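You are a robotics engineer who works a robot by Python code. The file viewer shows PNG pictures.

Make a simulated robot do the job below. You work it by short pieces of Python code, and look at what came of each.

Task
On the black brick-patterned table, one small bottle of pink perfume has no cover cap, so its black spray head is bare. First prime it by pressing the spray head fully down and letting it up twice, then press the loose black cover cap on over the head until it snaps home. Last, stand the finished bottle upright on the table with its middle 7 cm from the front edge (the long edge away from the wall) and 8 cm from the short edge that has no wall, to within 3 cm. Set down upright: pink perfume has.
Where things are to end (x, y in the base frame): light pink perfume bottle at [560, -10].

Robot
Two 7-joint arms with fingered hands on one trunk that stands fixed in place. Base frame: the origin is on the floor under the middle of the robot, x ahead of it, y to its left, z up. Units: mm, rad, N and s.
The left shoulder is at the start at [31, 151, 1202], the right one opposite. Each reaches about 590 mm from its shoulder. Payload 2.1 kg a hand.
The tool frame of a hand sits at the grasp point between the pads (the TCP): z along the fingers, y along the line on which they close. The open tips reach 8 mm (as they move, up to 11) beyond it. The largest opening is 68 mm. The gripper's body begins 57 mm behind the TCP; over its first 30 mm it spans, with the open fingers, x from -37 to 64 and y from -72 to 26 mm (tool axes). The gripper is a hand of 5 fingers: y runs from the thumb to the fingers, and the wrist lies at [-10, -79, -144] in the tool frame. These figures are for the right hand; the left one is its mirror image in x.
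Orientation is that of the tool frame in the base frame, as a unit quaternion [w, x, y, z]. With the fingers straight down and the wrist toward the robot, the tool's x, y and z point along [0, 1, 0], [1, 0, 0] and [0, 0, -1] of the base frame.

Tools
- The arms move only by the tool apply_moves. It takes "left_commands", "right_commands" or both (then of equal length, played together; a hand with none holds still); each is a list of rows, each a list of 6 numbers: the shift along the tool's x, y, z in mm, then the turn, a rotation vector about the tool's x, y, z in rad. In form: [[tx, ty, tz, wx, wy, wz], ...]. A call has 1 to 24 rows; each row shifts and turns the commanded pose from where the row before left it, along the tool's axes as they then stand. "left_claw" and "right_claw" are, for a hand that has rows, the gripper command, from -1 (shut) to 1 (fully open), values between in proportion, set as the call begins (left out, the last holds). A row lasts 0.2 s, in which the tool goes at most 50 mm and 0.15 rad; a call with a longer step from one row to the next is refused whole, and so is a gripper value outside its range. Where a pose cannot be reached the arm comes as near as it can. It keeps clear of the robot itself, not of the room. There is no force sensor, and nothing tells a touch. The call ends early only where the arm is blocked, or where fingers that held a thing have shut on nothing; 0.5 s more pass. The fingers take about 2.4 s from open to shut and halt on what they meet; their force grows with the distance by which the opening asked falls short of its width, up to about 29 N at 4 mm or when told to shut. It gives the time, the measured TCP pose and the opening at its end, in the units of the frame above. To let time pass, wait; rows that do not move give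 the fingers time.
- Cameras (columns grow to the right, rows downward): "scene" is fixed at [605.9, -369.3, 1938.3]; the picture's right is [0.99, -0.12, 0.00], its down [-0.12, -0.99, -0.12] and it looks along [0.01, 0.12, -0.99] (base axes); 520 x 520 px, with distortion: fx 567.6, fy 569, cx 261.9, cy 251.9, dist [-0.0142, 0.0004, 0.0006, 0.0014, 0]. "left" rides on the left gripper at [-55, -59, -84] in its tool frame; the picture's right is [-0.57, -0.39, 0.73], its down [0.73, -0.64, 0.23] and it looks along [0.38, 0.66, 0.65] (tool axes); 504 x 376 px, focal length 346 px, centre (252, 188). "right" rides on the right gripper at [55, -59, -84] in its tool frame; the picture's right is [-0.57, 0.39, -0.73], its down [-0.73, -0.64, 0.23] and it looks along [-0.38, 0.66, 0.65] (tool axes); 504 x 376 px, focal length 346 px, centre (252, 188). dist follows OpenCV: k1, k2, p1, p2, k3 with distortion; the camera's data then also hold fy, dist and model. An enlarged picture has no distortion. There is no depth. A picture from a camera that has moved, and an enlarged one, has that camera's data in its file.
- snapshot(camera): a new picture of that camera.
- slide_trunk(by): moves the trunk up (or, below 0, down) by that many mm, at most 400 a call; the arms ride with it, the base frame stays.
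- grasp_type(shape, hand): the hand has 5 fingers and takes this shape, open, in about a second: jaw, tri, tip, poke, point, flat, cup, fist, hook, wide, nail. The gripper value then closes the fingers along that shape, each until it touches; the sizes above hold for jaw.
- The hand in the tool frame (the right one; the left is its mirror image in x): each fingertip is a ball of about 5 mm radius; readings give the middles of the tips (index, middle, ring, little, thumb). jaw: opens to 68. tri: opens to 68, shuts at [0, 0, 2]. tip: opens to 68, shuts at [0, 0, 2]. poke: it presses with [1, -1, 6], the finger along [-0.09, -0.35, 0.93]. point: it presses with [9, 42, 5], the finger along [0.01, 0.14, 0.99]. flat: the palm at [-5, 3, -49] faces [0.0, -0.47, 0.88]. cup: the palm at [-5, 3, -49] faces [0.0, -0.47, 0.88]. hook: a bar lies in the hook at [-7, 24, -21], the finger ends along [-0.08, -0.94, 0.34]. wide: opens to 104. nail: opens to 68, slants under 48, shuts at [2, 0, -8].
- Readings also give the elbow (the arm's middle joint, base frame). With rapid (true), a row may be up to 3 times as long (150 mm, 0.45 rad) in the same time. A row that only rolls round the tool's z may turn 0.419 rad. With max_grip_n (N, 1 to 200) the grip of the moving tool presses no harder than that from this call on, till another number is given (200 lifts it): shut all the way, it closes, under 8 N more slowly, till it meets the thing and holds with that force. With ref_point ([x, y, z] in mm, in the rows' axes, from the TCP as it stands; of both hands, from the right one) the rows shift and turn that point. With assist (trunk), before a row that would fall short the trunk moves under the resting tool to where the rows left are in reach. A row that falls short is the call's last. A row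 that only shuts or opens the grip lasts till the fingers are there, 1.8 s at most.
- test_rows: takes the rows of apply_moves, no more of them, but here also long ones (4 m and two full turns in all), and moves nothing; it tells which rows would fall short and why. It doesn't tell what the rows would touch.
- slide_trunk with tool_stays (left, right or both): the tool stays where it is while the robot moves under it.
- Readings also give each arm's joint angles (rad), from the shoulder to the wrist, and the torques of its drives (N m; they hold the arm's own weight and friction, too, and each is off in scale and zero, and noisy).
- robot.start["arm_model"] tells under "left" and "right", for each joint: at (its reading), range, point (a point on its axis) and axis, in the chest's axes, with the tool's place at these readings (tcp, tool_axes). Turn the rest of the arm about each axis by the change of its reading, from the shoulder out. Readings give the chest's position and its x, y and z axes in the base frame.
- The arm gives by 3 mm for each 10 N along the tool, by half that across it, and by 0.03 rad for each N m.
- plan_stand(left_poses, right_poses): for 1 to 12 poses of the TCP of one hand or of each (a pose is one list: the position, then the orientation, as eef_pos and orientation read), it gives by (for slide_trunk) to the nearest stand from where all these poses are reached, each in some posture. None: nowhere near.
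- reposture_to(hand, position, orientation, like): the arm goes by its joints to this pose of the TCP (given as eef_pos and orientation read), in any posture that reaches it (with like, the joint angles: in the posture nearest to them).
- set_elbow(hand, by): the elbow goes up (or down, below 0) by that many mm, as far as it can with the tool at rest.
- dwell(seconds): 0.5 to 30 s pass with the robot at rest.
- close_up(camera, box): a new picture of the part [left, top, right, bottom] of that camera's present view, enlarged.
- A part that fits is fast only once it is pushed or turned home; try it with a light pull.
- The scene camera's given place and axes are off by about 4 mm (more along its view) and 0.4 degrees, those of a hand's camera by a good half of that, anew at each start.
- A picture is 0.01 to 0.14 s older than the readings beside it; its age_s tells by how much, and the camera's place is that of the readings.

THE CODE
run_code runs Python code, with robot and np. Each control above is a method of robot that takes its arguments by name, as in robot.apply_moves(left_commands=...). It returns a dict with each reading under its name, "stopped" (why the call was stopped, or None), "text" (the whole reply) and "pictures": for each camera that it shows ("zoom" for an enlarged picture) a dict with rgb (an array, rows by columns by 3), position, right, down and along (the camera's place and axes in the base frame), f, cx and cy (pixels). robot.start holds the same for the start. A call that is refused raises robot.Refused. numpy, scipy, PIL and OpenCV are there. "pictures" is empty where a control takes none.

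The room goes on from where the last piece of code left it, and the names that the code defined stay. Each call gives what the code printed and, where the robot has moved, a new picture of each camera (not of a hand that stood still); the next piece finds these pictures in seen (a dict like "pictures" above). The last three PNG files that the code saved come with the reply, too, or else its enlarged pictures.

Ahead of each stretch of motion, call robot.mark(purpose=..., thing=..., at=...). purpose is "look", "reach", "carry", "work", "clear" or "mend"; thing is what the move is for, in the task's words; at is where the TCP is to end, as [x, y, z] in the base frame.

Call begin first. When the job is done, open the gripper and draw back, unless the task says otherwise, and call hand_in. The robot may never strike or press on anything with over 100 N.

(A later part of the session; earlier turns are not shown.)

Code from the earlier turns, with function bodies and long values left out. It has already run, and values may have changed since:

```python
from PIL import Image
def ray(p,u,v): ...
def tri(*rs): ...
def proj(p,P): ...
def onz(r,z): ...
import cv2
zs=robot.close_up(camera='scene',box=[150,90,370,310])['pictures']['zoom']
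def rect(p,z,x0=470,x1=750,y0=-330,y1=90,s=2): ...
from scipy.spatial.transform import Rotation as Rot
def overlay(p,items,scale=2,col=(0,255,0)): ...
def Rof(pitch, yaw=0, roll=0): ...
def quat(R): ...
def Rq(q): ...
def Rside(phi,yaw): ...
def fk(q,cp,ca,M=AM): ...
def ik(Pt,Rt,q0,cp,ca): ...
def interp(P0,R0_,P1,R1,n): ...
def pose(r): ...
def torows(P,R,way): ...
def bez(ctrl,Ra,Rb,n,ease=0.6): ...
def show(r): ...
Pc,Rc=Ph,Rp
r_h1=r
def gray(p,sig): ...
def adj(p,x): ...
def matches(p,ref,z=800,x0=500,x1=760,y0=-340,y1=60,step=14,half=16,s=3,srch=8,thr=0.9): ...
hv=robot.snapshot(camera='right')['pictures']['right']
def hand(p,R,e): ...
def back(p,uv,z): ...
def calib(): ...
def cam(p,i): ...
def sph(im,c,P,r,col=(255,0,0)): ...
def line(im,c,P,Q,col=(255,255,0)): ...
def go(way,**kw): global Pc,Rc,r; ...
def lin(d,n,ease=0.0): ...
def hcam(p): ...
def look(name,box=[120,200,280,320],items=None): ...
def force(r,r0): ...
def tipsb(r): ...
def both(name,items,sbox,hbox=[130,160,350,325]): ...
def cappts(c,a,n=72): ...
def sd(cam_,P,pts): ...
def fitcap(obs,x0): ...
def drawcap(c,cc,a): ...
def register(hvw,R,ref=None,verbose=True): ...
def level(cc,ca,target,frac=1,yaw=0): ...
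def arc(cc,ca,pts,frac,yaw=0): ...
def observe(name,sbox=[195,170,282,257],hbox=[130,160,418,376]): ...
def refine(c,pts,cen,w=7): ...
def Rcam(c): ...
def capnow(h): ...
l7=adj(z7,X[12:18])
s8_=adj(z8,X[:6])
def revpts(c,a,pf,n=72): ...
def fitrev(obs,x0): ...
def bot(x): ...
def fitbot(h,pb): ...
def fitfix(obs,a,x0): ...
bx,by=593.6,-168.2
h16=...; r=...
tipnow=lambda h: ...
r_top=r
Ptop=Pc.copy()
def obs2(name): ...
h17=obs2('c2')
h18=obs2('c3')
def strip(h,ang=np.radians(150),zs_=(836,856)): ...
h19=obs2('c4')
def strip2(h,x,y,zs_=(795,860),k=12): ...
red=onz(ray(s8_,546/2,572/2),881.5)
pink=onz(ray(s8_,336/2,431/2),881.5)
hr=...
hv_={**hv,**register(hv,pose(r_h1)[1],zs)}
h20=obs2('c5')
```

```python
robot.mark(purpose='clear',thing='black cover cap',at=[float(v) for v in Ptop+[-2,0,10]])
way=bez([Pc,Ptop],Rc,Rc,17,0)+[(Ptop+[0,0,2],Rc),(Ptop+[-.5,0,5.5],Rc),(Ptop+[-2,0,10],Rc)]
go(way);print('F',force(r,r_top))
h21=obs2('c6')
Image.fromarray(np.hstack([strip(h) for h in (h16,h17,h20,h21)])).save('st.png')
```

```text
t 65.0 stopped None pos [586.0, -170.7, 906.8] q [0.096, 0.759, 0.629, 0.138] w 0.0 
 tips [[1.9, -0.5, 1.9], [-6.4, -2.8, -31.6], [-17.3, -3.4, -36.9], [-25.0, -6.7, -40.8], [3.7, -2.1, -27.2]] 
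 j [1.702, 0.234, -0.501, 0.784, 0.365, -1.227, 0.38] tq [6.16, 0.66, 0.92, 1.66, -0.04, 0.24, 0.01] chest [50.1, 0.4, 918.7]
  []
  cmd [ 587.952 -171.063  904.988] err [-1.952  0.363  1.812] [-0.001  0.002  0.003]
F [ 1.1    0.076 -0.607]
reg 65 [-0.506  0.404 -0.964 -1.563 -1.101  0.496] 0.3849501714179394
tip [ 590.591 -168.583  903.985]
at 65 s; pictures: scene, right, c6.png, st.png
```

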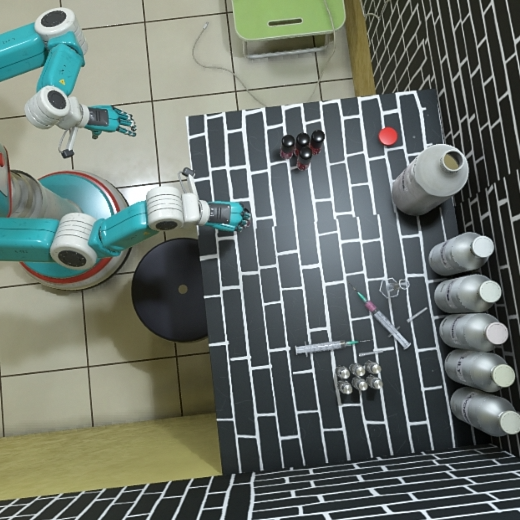

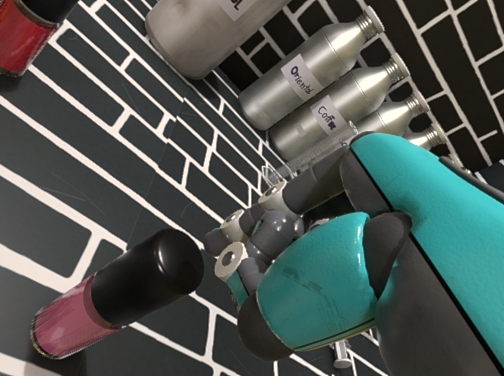

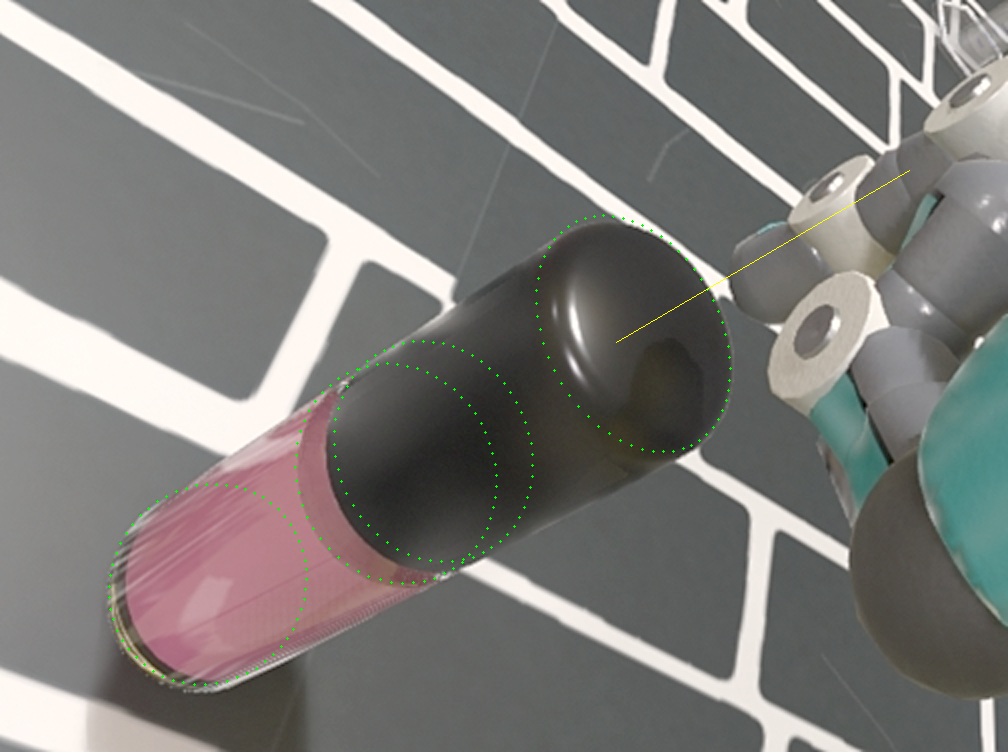

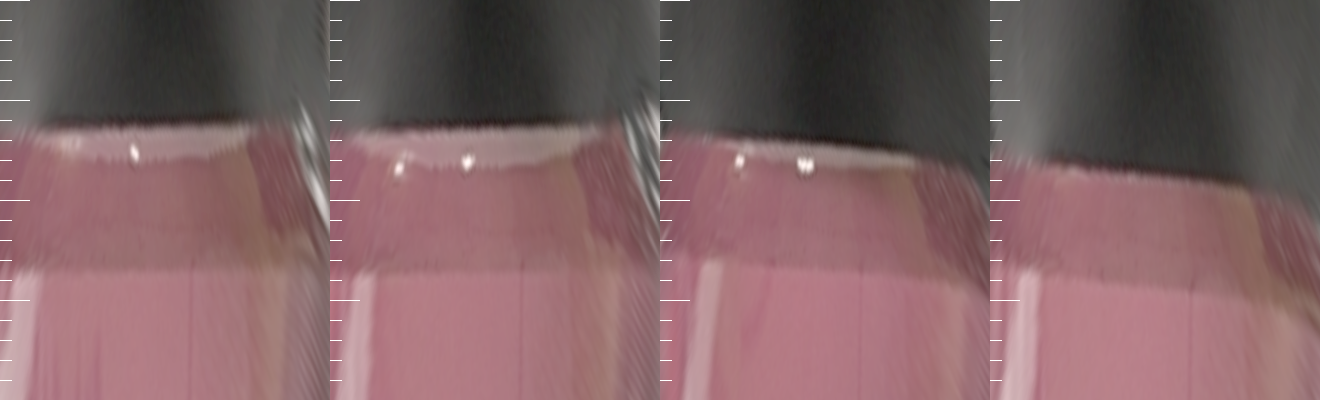

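```python
pb=[(330,392),(250,438),(170,487),(125,530),(108,590),(122,645),(165,685),(215,692),(270,672),(350,630),(420,590)]
print(fitbot(h21,pb))
bx,by=fitbot(h21,pb)+[0.2,-0.2]
yaw=35;fw=np.array([np.cos(np.radians(yaw)),np.sin(np.radians(yaw)),0]);lat=np.array([-fw[1],fw[0],0])
Rg=Rside(10,yaw)
Pg=np.array([bx,by,866.5])-5.0*fw-0.3*lat
Ppre=Pg-32*fw+[0,0,3]
ang=np.linalg.norm(Rot.from_matrix(Rg@Rc.T).as_rotvec());n=int(np.ceil(ang*1.22/0.148));print(ang,n)
way=bez([Pc,Pc+[-14,-10,6],Ppre+[-3,-2,30],Ppre],Rc,Rg,n,0.4)
print(np.array([w[0]-[bx,by,886] for w in way]).round())
Rt=Rside(10,52);Pt=np.array([562,-12,866.5])+Rt@Rg.T@(Pg-[bx,by,866.5])
t=robot.test_rows(right_commands=torows(Pc,Rc,way+[(Pg,Rg),(Pg+[0,0,20],Rg),(Pt+[0,0,20],Rt),(Pt,Rt),(Pt+[-5,-10,60],Rt)]))['text'];print(t)
if t.startswith('every'):
    robot.mark(purpose='reach',thing='pink perfume bottle',at=[float(v) for v in Pg])
    go(way)
    r=robot.grasp_type(shape='tri',hand='right');show(r)
    B=[(bx,by,799.5,12.8),(bx,by,847.5,12.9),(bx,by,881.8,12.9)]
    sg,hg=both('d1',B,[195,180,282,267],[0,100,367,376])
```

```text
[-0.36  0.24  0.59  0.26 -0.15 -0.2   0.07  0.19  0.32  0.22 -0.15]
[ 592.526 -168.03 ]
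[-0.36  0.24  0.59  0.26 -0.15 -0.2   0.07  0.19  0.32  0.22 -0.15]
1.3954691545731102 12
[[ -7.  -5.  20.]
 [-10.  -7.  20.]
 [-14.  -9.  20.]
 [-17. -12.  20.]
 [-21. -14.  18.]
 [-24. -17.  15.]
 [-27. -19.  11.]
 [-29. -20.   6.]
 [-30. -21.   0.]
 [-30. -22.  -6.]
 [-30. -22. -11.]
 [-30. -21. -16.]]
every row is in reach
right fingertips at the last pose, as now bent (base frame): [[554.0, -23.0, 929.0], [532.0, -49.0, 927.0], [526.0, -54.0, 917.0], [521.0, -57.0, 910.0], [536.0, -45.0, 936.0]]
t 68.8 stopped None pos [562.6, -189.1, 870.4] q [-0.195, 0.732, 0.23, 0.611] w 0.0 
 tips [[1.0, -1.5, 1.4], [-6.4, -2.8, -31.6], [-17.3, -3.4, -36.9], [-25.0, -6.7, -40.8], [3.7, -2.1, -27.2]] 
 j [0.946, 0.22, 0.002, 1.546, 0.173, -0.859, 1.496] tq [4.38, 1.01, 0.64, 2.05, -0.01, 0.3, 0.01] chest [49.8, 0.3, 918.7]
  []
  cmd [ 562.589 -189.698  869.5  ] err [0.011 0.598 0.9  ] [0.001 0.006 0.002]
t 69.7 stopped None pos [562.1, -189.4, 870.4] q [-0.195, 0.732, 0.23, 0.611] w 63.9 
 tips [[5.6, 36.4, 1.5], [-6.2, 36.6, 3.0], [-17.3, -3.4, -36.9], [-23.9, -6.0, -40.9], [0.3, -37.3, 1.7]] 
 j [0.944, 0.222, 0.003, 1.548, 0.175, -0.86, 1.496] tq [4.69, 1.27, 0.5, 1.83, -0.02, 0.36, 0.02] chest [49.8, 0.2, 918.7]
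  []
at 70 s; pictures: scene, right, d1s.png, d1h.png
```

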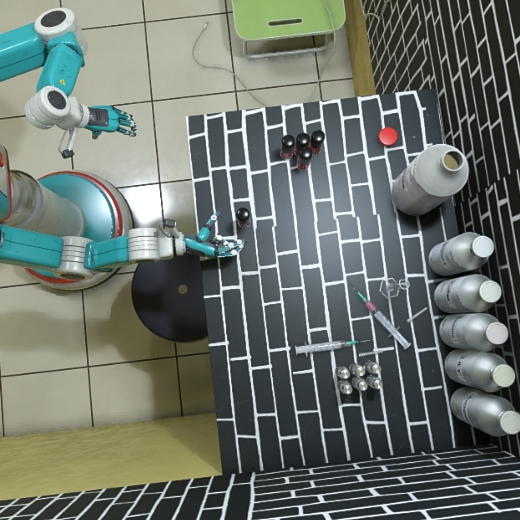

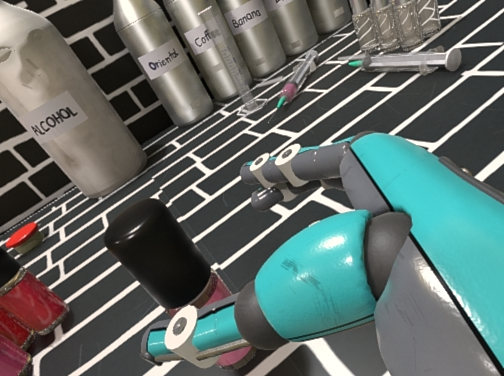

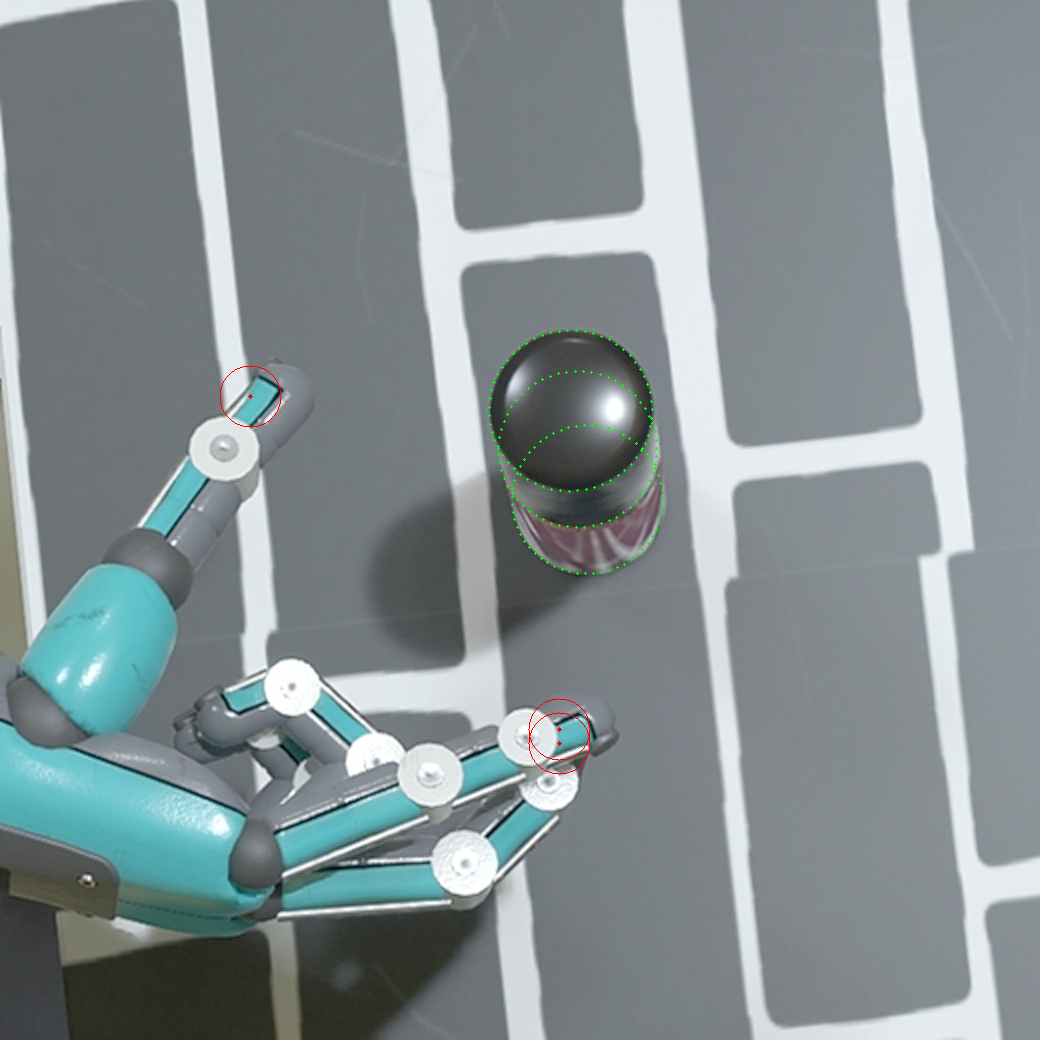

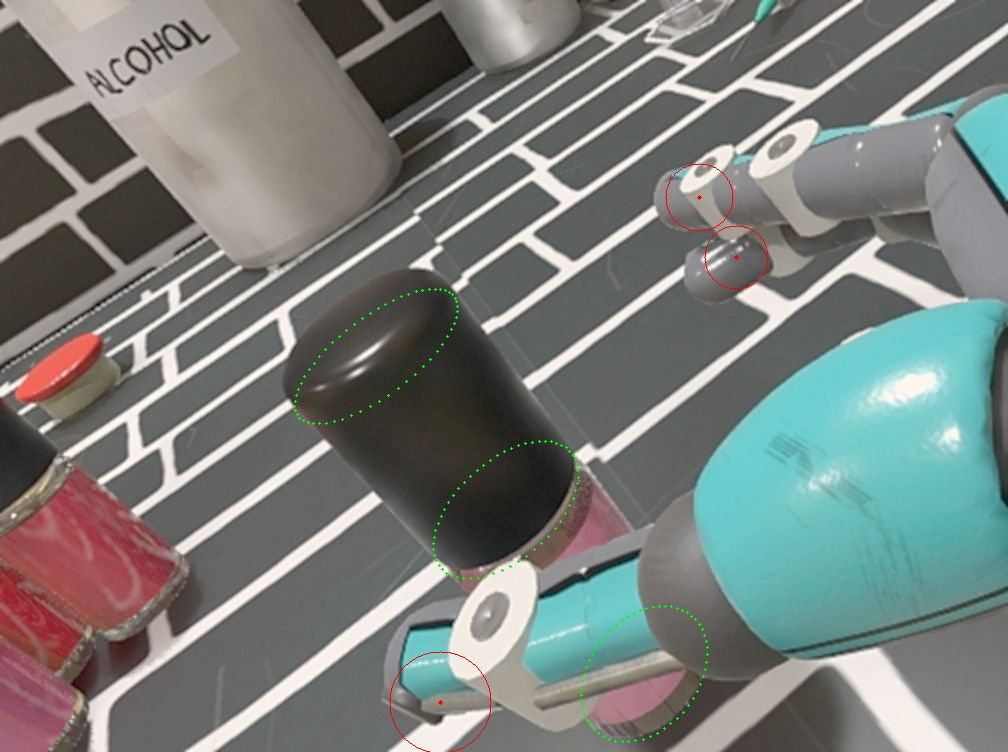

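```python
tb=tipsb(r)
th_=onz(ray(sg,284/2,394/2),tb[4,2]);ix_=onz(ray(sg,587/2,725/2),tb[0,2]);md_=onz(ray(sg,590/2,736/2),tb[1,2])
mid=(th_+(ix_+md_)/2)/2;print(th_,ix_,md_,mid,(mid-Pc)@fw,(mid-Pc)@lat)
d=np.array([bx,by,0])+0.6*fw-mid;d[2]=866.5-Pc[2];print(d,d@fw,d@lat)
robot.mark(purpose='reach',thing='pink perfume bottle',at=[float(v) for v in Pc+d])
go(lin(d,5,0.6),right_claw=0.55)
sg,hg=both('d2',B,[195,170,282,257],[0,100,367,376])
```

```text
[ 547.523 -158.185  870.559] [ 589.605 -217.645  875.484] [ 589.691 -217.781  863.605] [ 568.586 -187.949  870.051] 5.915486573071238 -2.0066302384773125
[24.631 20.063 -3.   ] 31.68451342692876 2.306630238477292
t 71.3 stopped None pos [587.5, -168.5, 869.4] q [-0.195, 0.732, 0.23, 0.611] w 57.0 
 tips [[5.1, 32.3, 4.0], [-5.5, 31.0, 1.4], [-16.5, -4.6, -36.3], [-23.9, -6.0, -40.9], [0.2, -30.8, 2.1]] 
 j [1.042, 0.216, -0.122, 1.368, 0.101, -0.763, 1.62] tq [5.39, 0.26, 0.57, 2.03, 0.04, 0.35, -0.02] chest [49.9, 0.3, 918.4]
  []
  cmd [ 587.22  -169.635  866.5  ] err [0.28  1.135 2.9  ] [0.001 0.006 0.002]
at 71 s; pictures: scene, right, d2s.png, d2h.png
```

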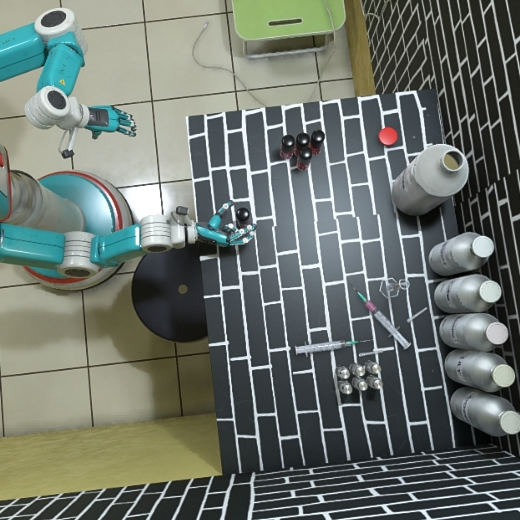

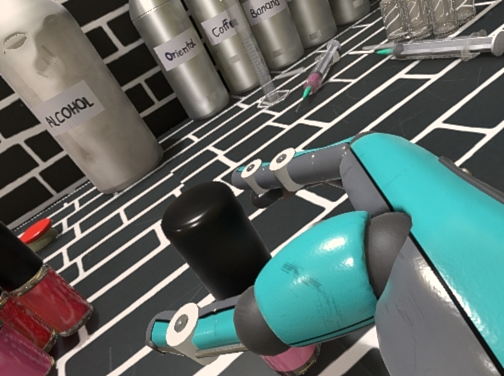

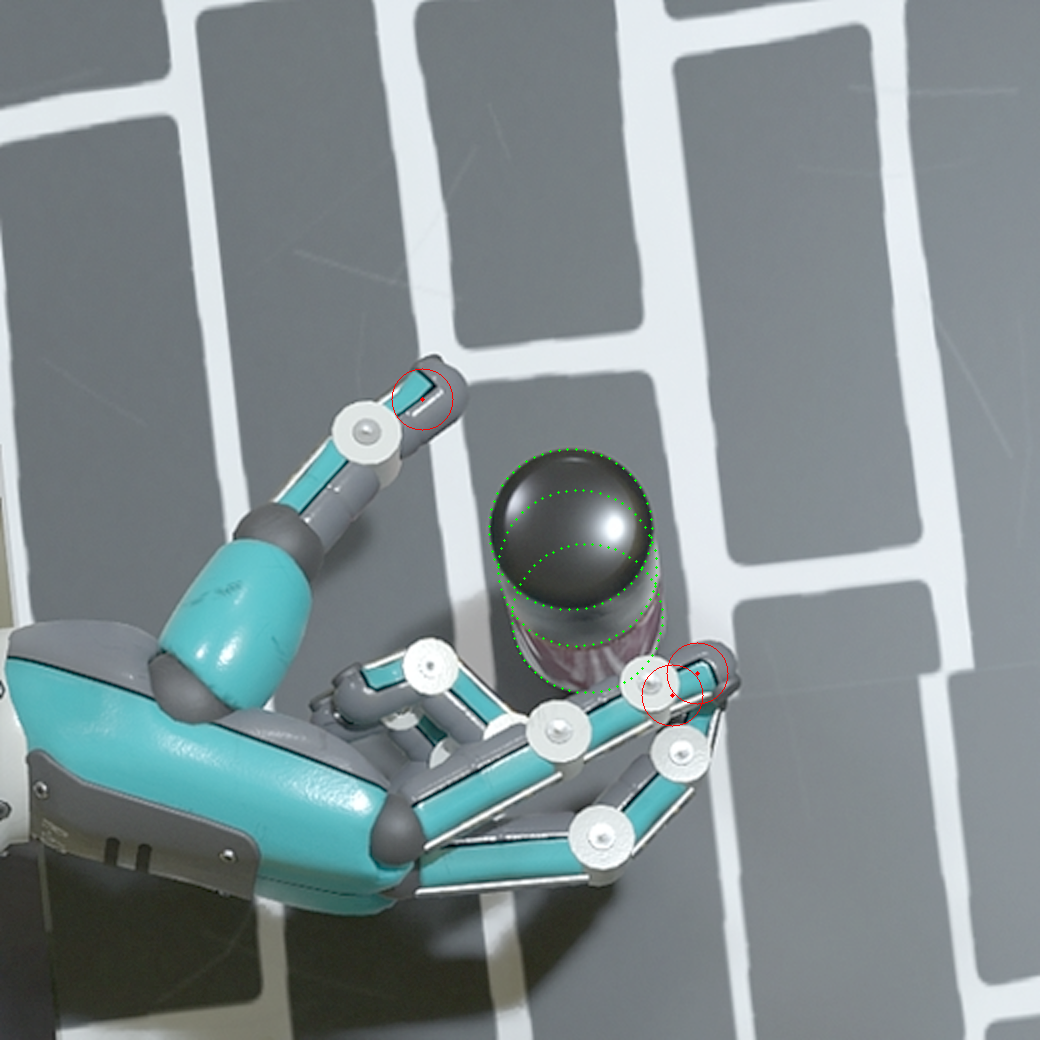

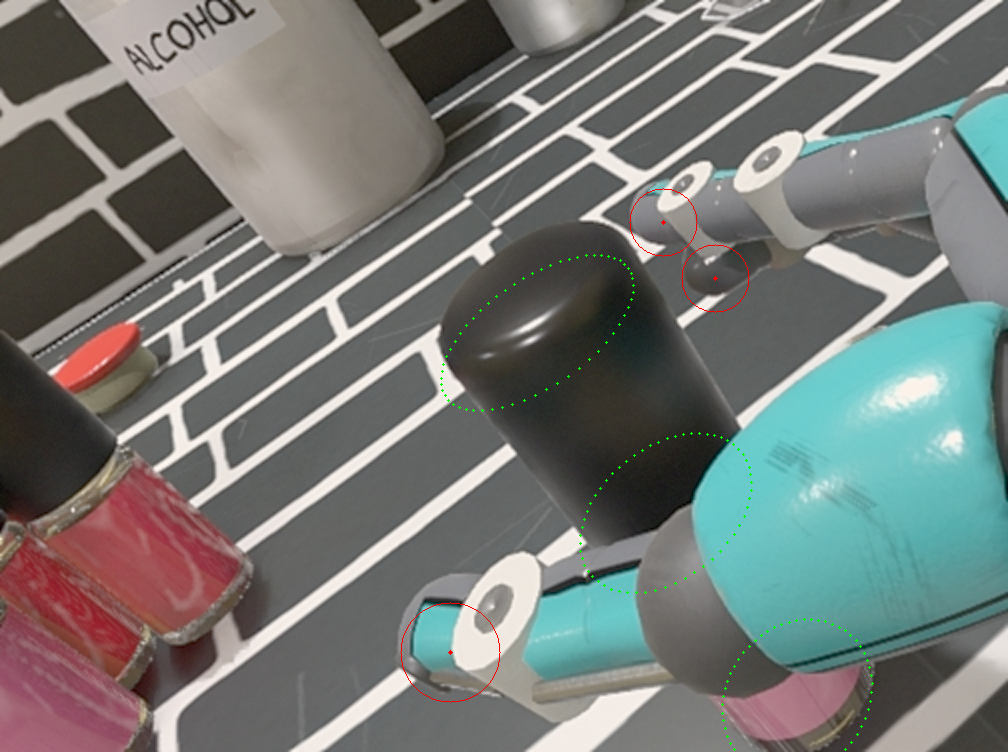

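```python
Pn=Pc-1.3*lat-0.3*fw
robot.mark(purpose='reach',thing='pink perfume bottle',at=[float(v) for v in Pn])
go([(Pn,Rc)]*11,right_claw=-1,max_grip_n=6)
sg,hg=both('d3',B,[195,170,282,257],[0,100,367,376])
```

```text
t 73.7 stopped None pos [588.4, -170.1, 867.8] q [-0.195, 0.732, 0.23, 0.611] w 32.2 
 tips [[5.4, 30.7, 4.0], [-6.0, 14.5, 3.0], [-15.9, -5.2, -42.3], [-24.6, -5.1, -45.8], [1.0, -15.9, 2.4]] 
 j [1.045, 0.218, -0.122, 1.358, 0.106, -0.756, 1.616] tq [4.91, 0.89, 0.61, 1.79, 0.02, 0.25, 0.04] chest [49.9, 0.3, 918.4]
  []
  cmd [ 587.72  -170.872  866.5  ] err [0.68  0.772 1.3  ] [0.001 0.006 0.002]
at 74 s; pictures: scene, right, d3s.png, d3h.png
```

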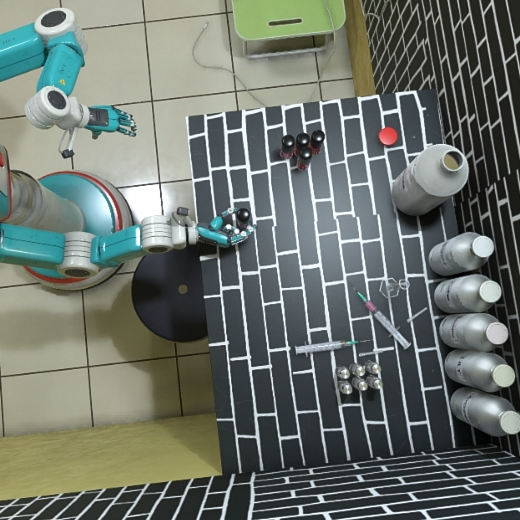

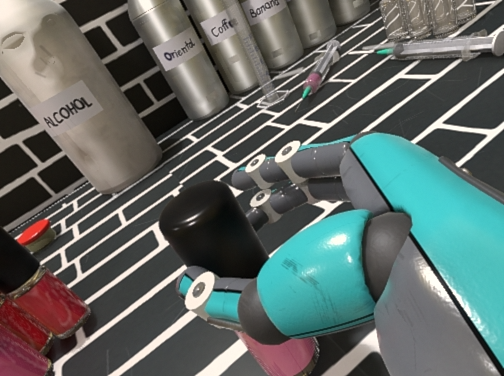

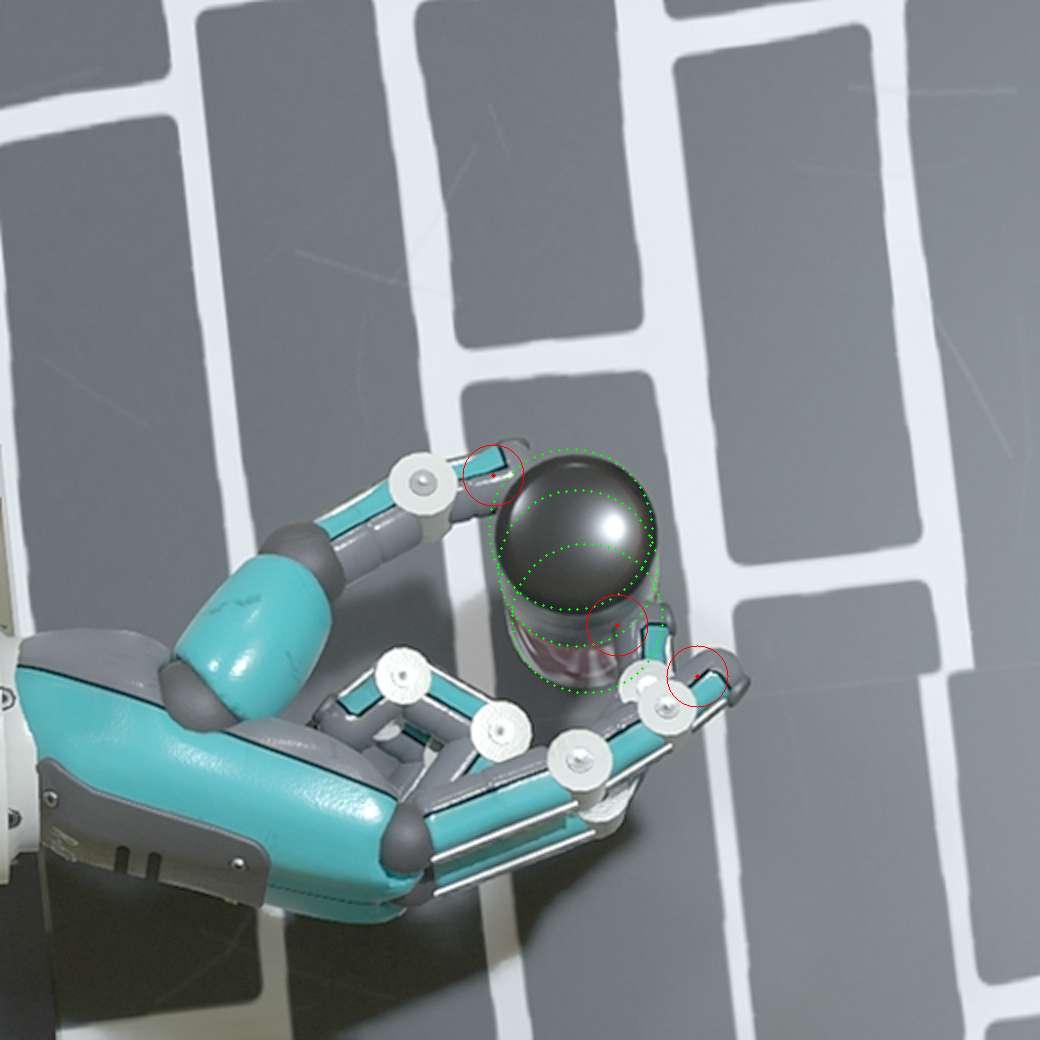

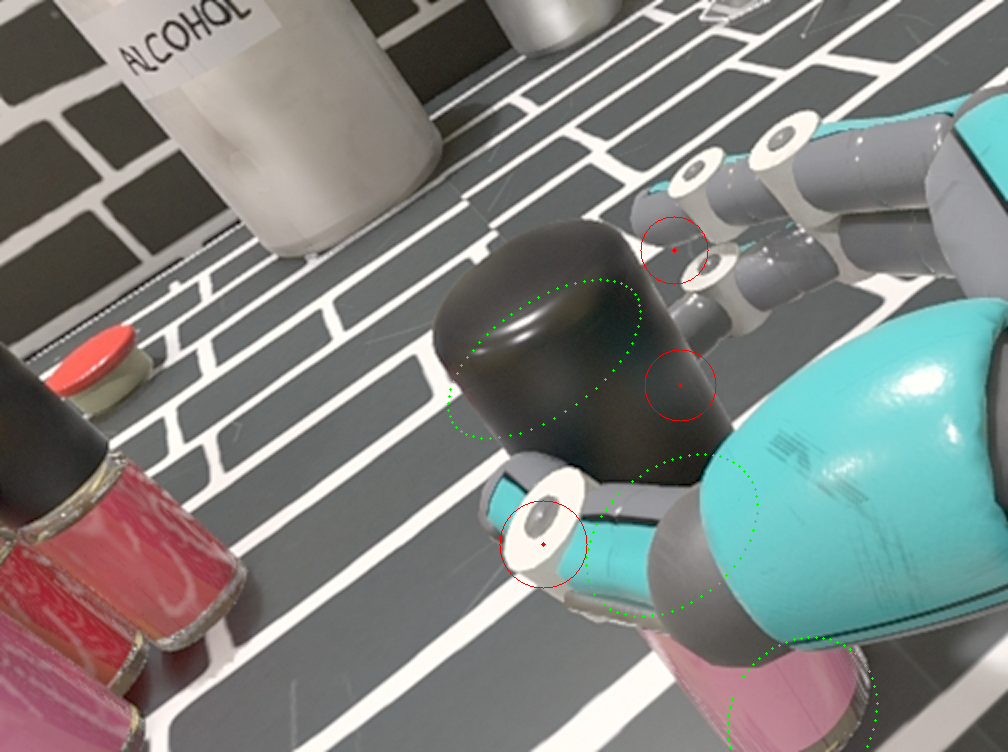

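```python
r=robot.dwell(seconds=0.8);show(r)
sg,hg=both('d4',B,[195,170,282,257],[0,100,367,376])
```

```text
t 74.5 stopped None pos [588.4, -170.1, 867.8] q [-0.195, 0.732, 0.23, 0.611] w 32.2 
 tips [[5.4, 30.7, 4.0], [-6.0, 14.5, 3.0], [-15.9, -5.2, -42.3], [-24.6, -5.1, -45.8], [1.0, -15.9, 2.4]] 
 j [1.045, 0.218, -0.122, 1.358, 0.106, -0.756, 1.616] tq [4.79, 0.78, 0.6, 1.75, 0.0, 0.24, 0.03] chest [49.9, 0.3, 918.4]
  []
at 75 s; pictures: scene, d4s.png, d4h.png
```

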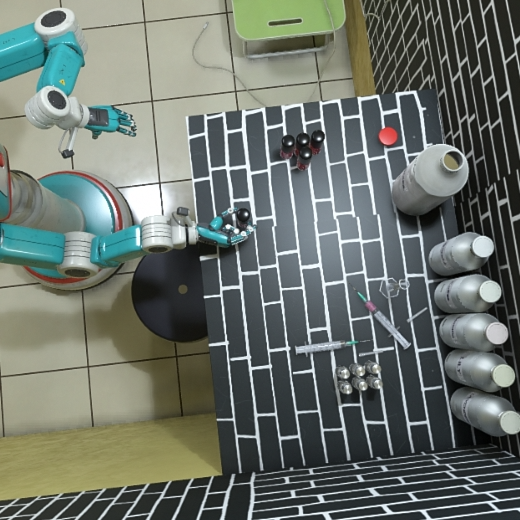

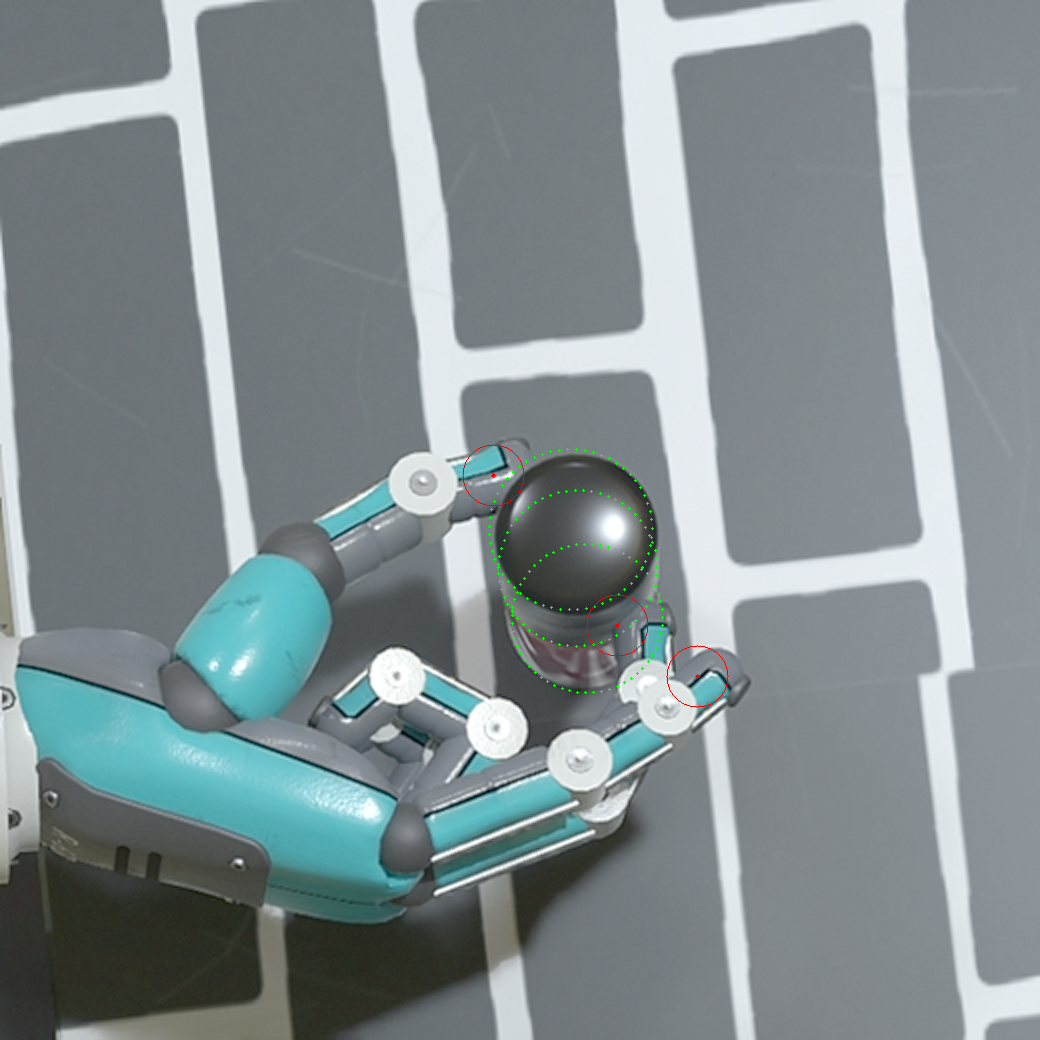

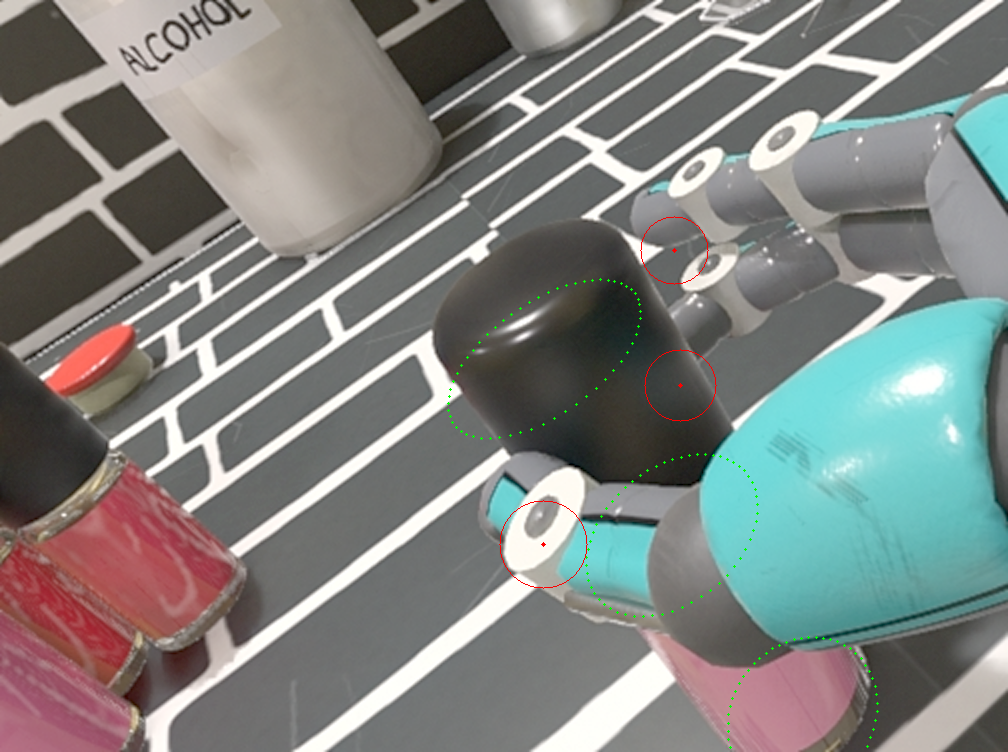

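```python
go([(Pc,Rc)]*6,right_claw=-1,max_grip_n=10)
sg,hg=both('d5',B,[195,170,282,257],[0,100,367,376])
```

```text
t 75.8 stopped None pos [588.4, -170.0, 867.8] q [-0.195, 0.732, 0.23, 0.611] w 32.0 
 tips [[5.2, 24.9, 4.4], [-5.0, 15.4, 2.4], [-16.0, -3.0, -43.1], [-24.3, -4.3, -47.5], [1.0, -15.9, 2.4]] 
 j [1.045, 0.218, -0.122, 1.36, 0.106, -0.757, 1.616] tq [5.07, 0.9, 0.68, 1.84, 0.0, 0.32, 0.04] chest [49.9, 0.3, 918.4]
  []
  cmd [ 587.72  -170.872  866.5  ] err [0.68  0.872 1.3  ] [0.001 0.006 0.002]
at 76 s; pictures: scene, d5s.png, d5h.png
```

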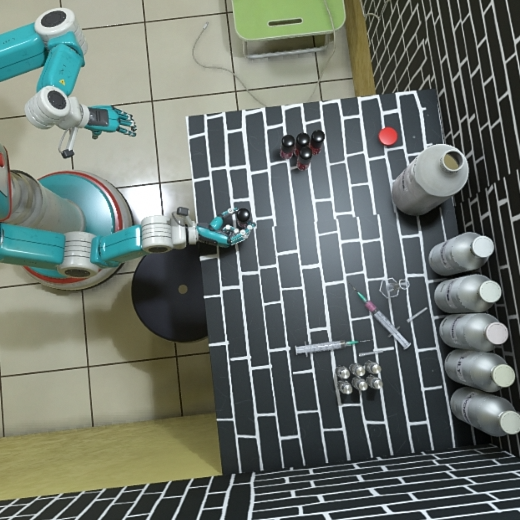

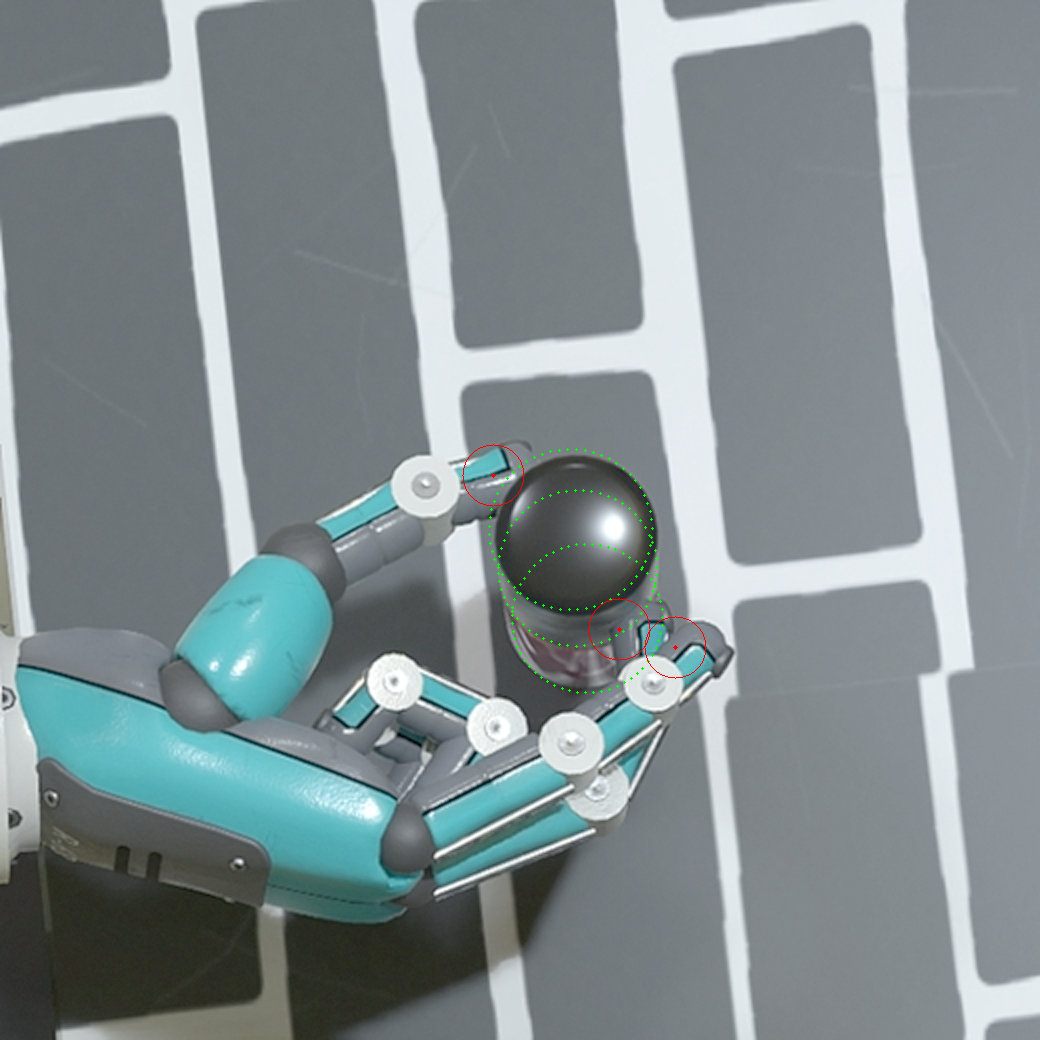

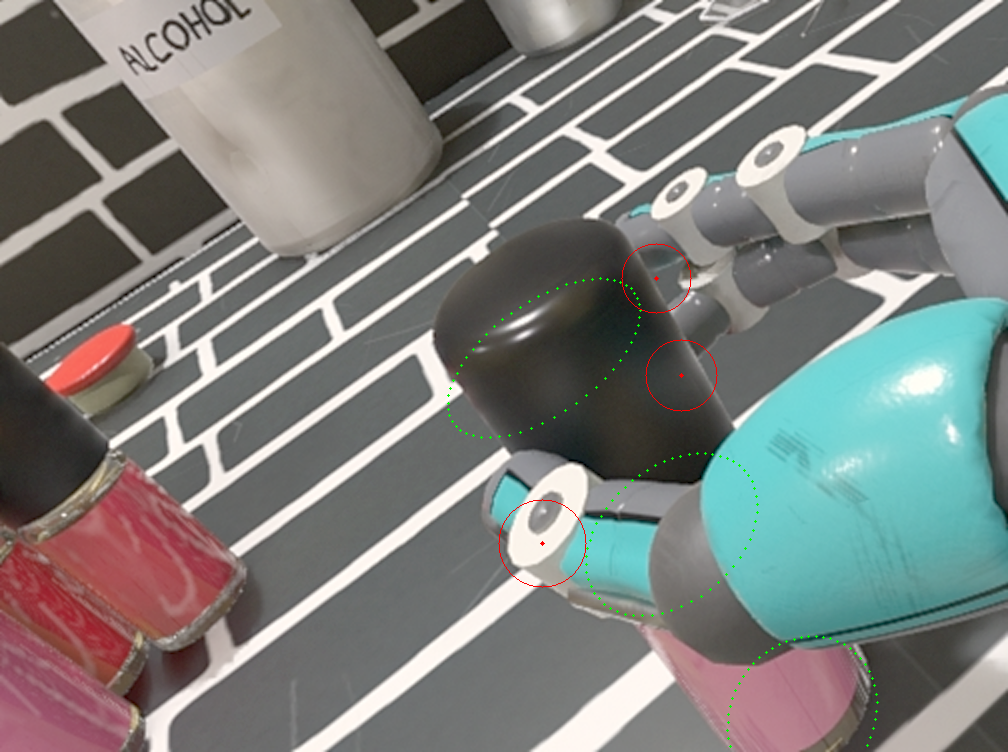

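```python
Pgr=Pc.copy();r_gr=r
robot.mark(purpose='work',thing='black cover cap',at=[float(v) for v in Pc+[0,0,9]])
go(lin([0,0,9],4,0.5))
sg,hg=both('d6',[(x,y,z+9,rr) for x,y,z,rr in B],[195,170,282,257],[100,130,428,376])
```

```text
t 76.8 stopped None pos [587.6, -170.8, 876.2] q [-0.195, 0.732, 0.23, 0.611] w 32.0 
 tips [[5.2, 24.9, 4.4], [-5.9, 14.7, 2.4], [-16.0, -3.0, -43.1], [-24.3, -4.3, -47.5], [1.0, -15.9, 2.4]] 
 j [1.063, 0.222, -0.12, 1.374, 0.112, -0.787, 1.613] tq [5.62, 1.44, 0.76, 1.98, -0.03, 0.4, 0.01] chest [50.0, 0.3, 918.4]
  []
  cmd [ 587.72  -170.872  875.5  ] err [-0.12   0.072  0.7  ] [0.001 0.006 0.002]
at 77 s; pictures: scene, right, d6s.png, d6h.png
```

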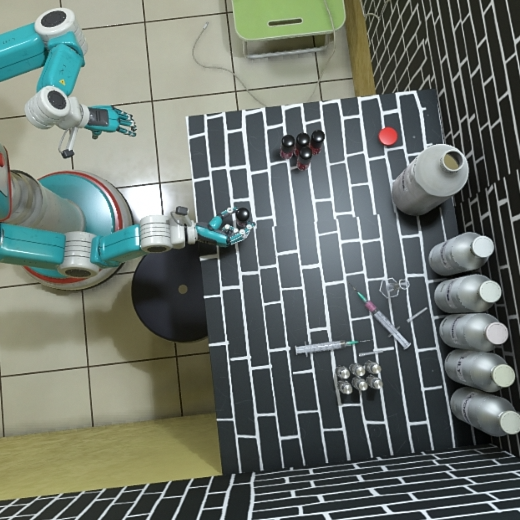

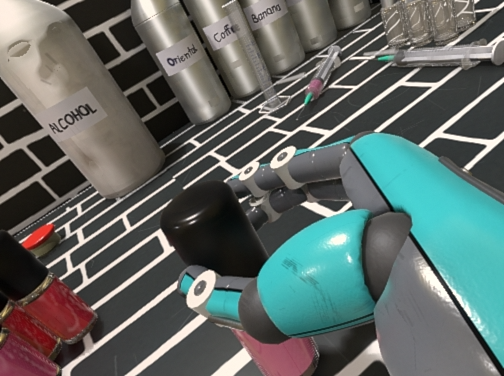

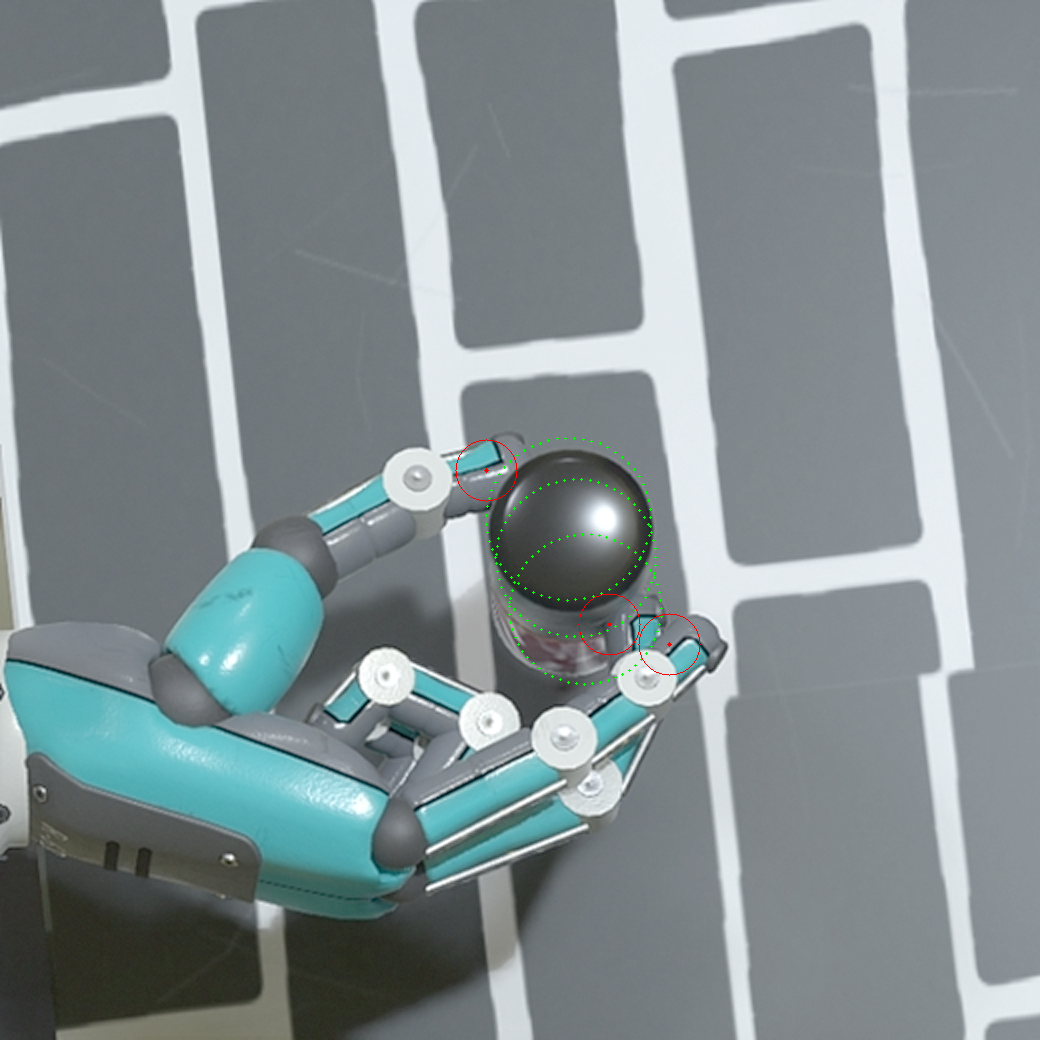

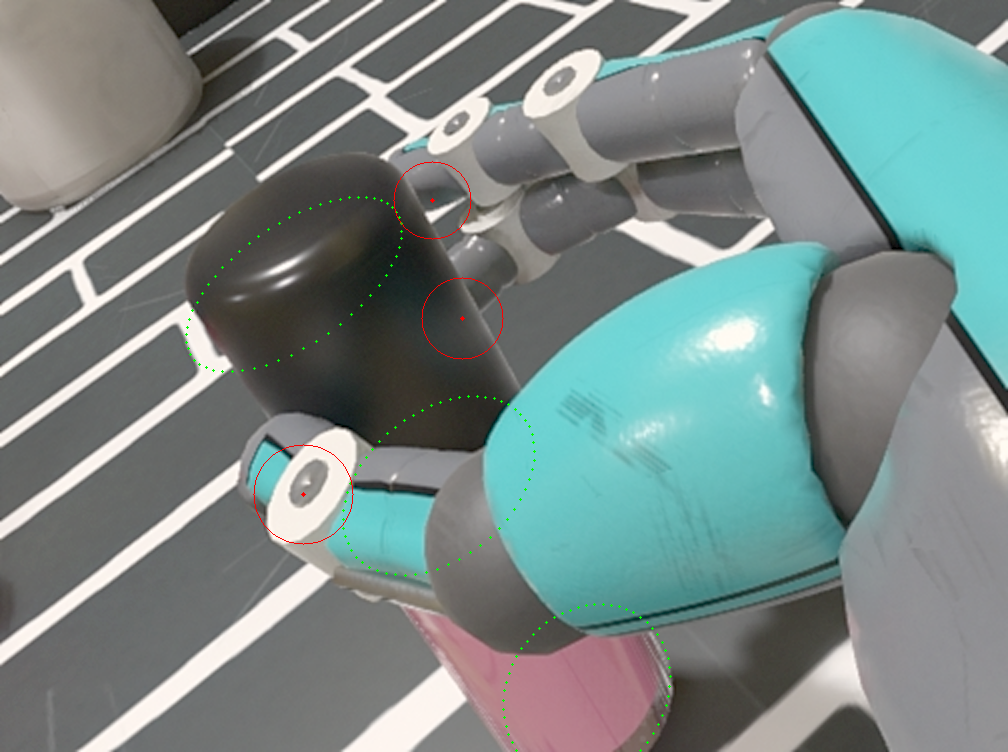

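```python
Q=Rot.from_euler('z',17,degrees=True).as_matrix()
Rt=Q@Rc;Pt=np.array([562,-12,866.5])+Q@(Pgr-[bx,by,866.5])
way=bez([Pc,Pc+[-4,30,16],Pt+[4,-25,25],Pt+[0,0,5]],Rc,Rt,11,0.8)
t=robot.test_rows(right_commands=torows(Pc,Rc,way))['text'];print(t)
if t.startswith('every'):
    robot.mark(purpose='carry',thing='pink perfume bottle',at=[float(v) for v in Pt])
    go(way);r_c=r
    B=[(562,-12,799.5,12.8),(562,-12,847.5,12.9),(562,-12,881.8,12.9)]
    sg,hg=both('e1',[(x,y,z+5,rr) for x,y,z,rr in B],[165,100,252,187],[100,130,428,376])
```

```text
every row is in reach
right fingertips at the last pose, as now bent (base frame): [[581.0, -26.0, 877.0], [570.0, -23.0, 866.0], [527.0, -49.0, 864.0], [523.0, -53.0, 857.0], [546.0, -4.0, 873.0]]
t 80.2 stopped None pos [557.4, -15.2, 873.8] q [-0.285, 0.689, 0.336, 0.575] w 32.0 
 tips [[5.2, 24.9, 4.4], [-5.9, 14.7, 2.4], [-16.0, -3.0, -43.1], [-24.3, -4.3, -47.5], [1.0, -15.9, 2.4]] 
 j [1.127, 0.195, -0.593, 1.468, 0.115, -0.805, 1.957] tq [5.64, 0.09, 1.46, 1.57, -0.07, 0.49, -0.01] chest [49.2, 0.6, 916.1]
  []
  cmd [557.986 -15.99  871.5  ] err [-0.586  0.79   2.3  ] [0.002 0.006 0.005]
at 80 s; pictures: scene, right, e1s.png, e1h.png
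```

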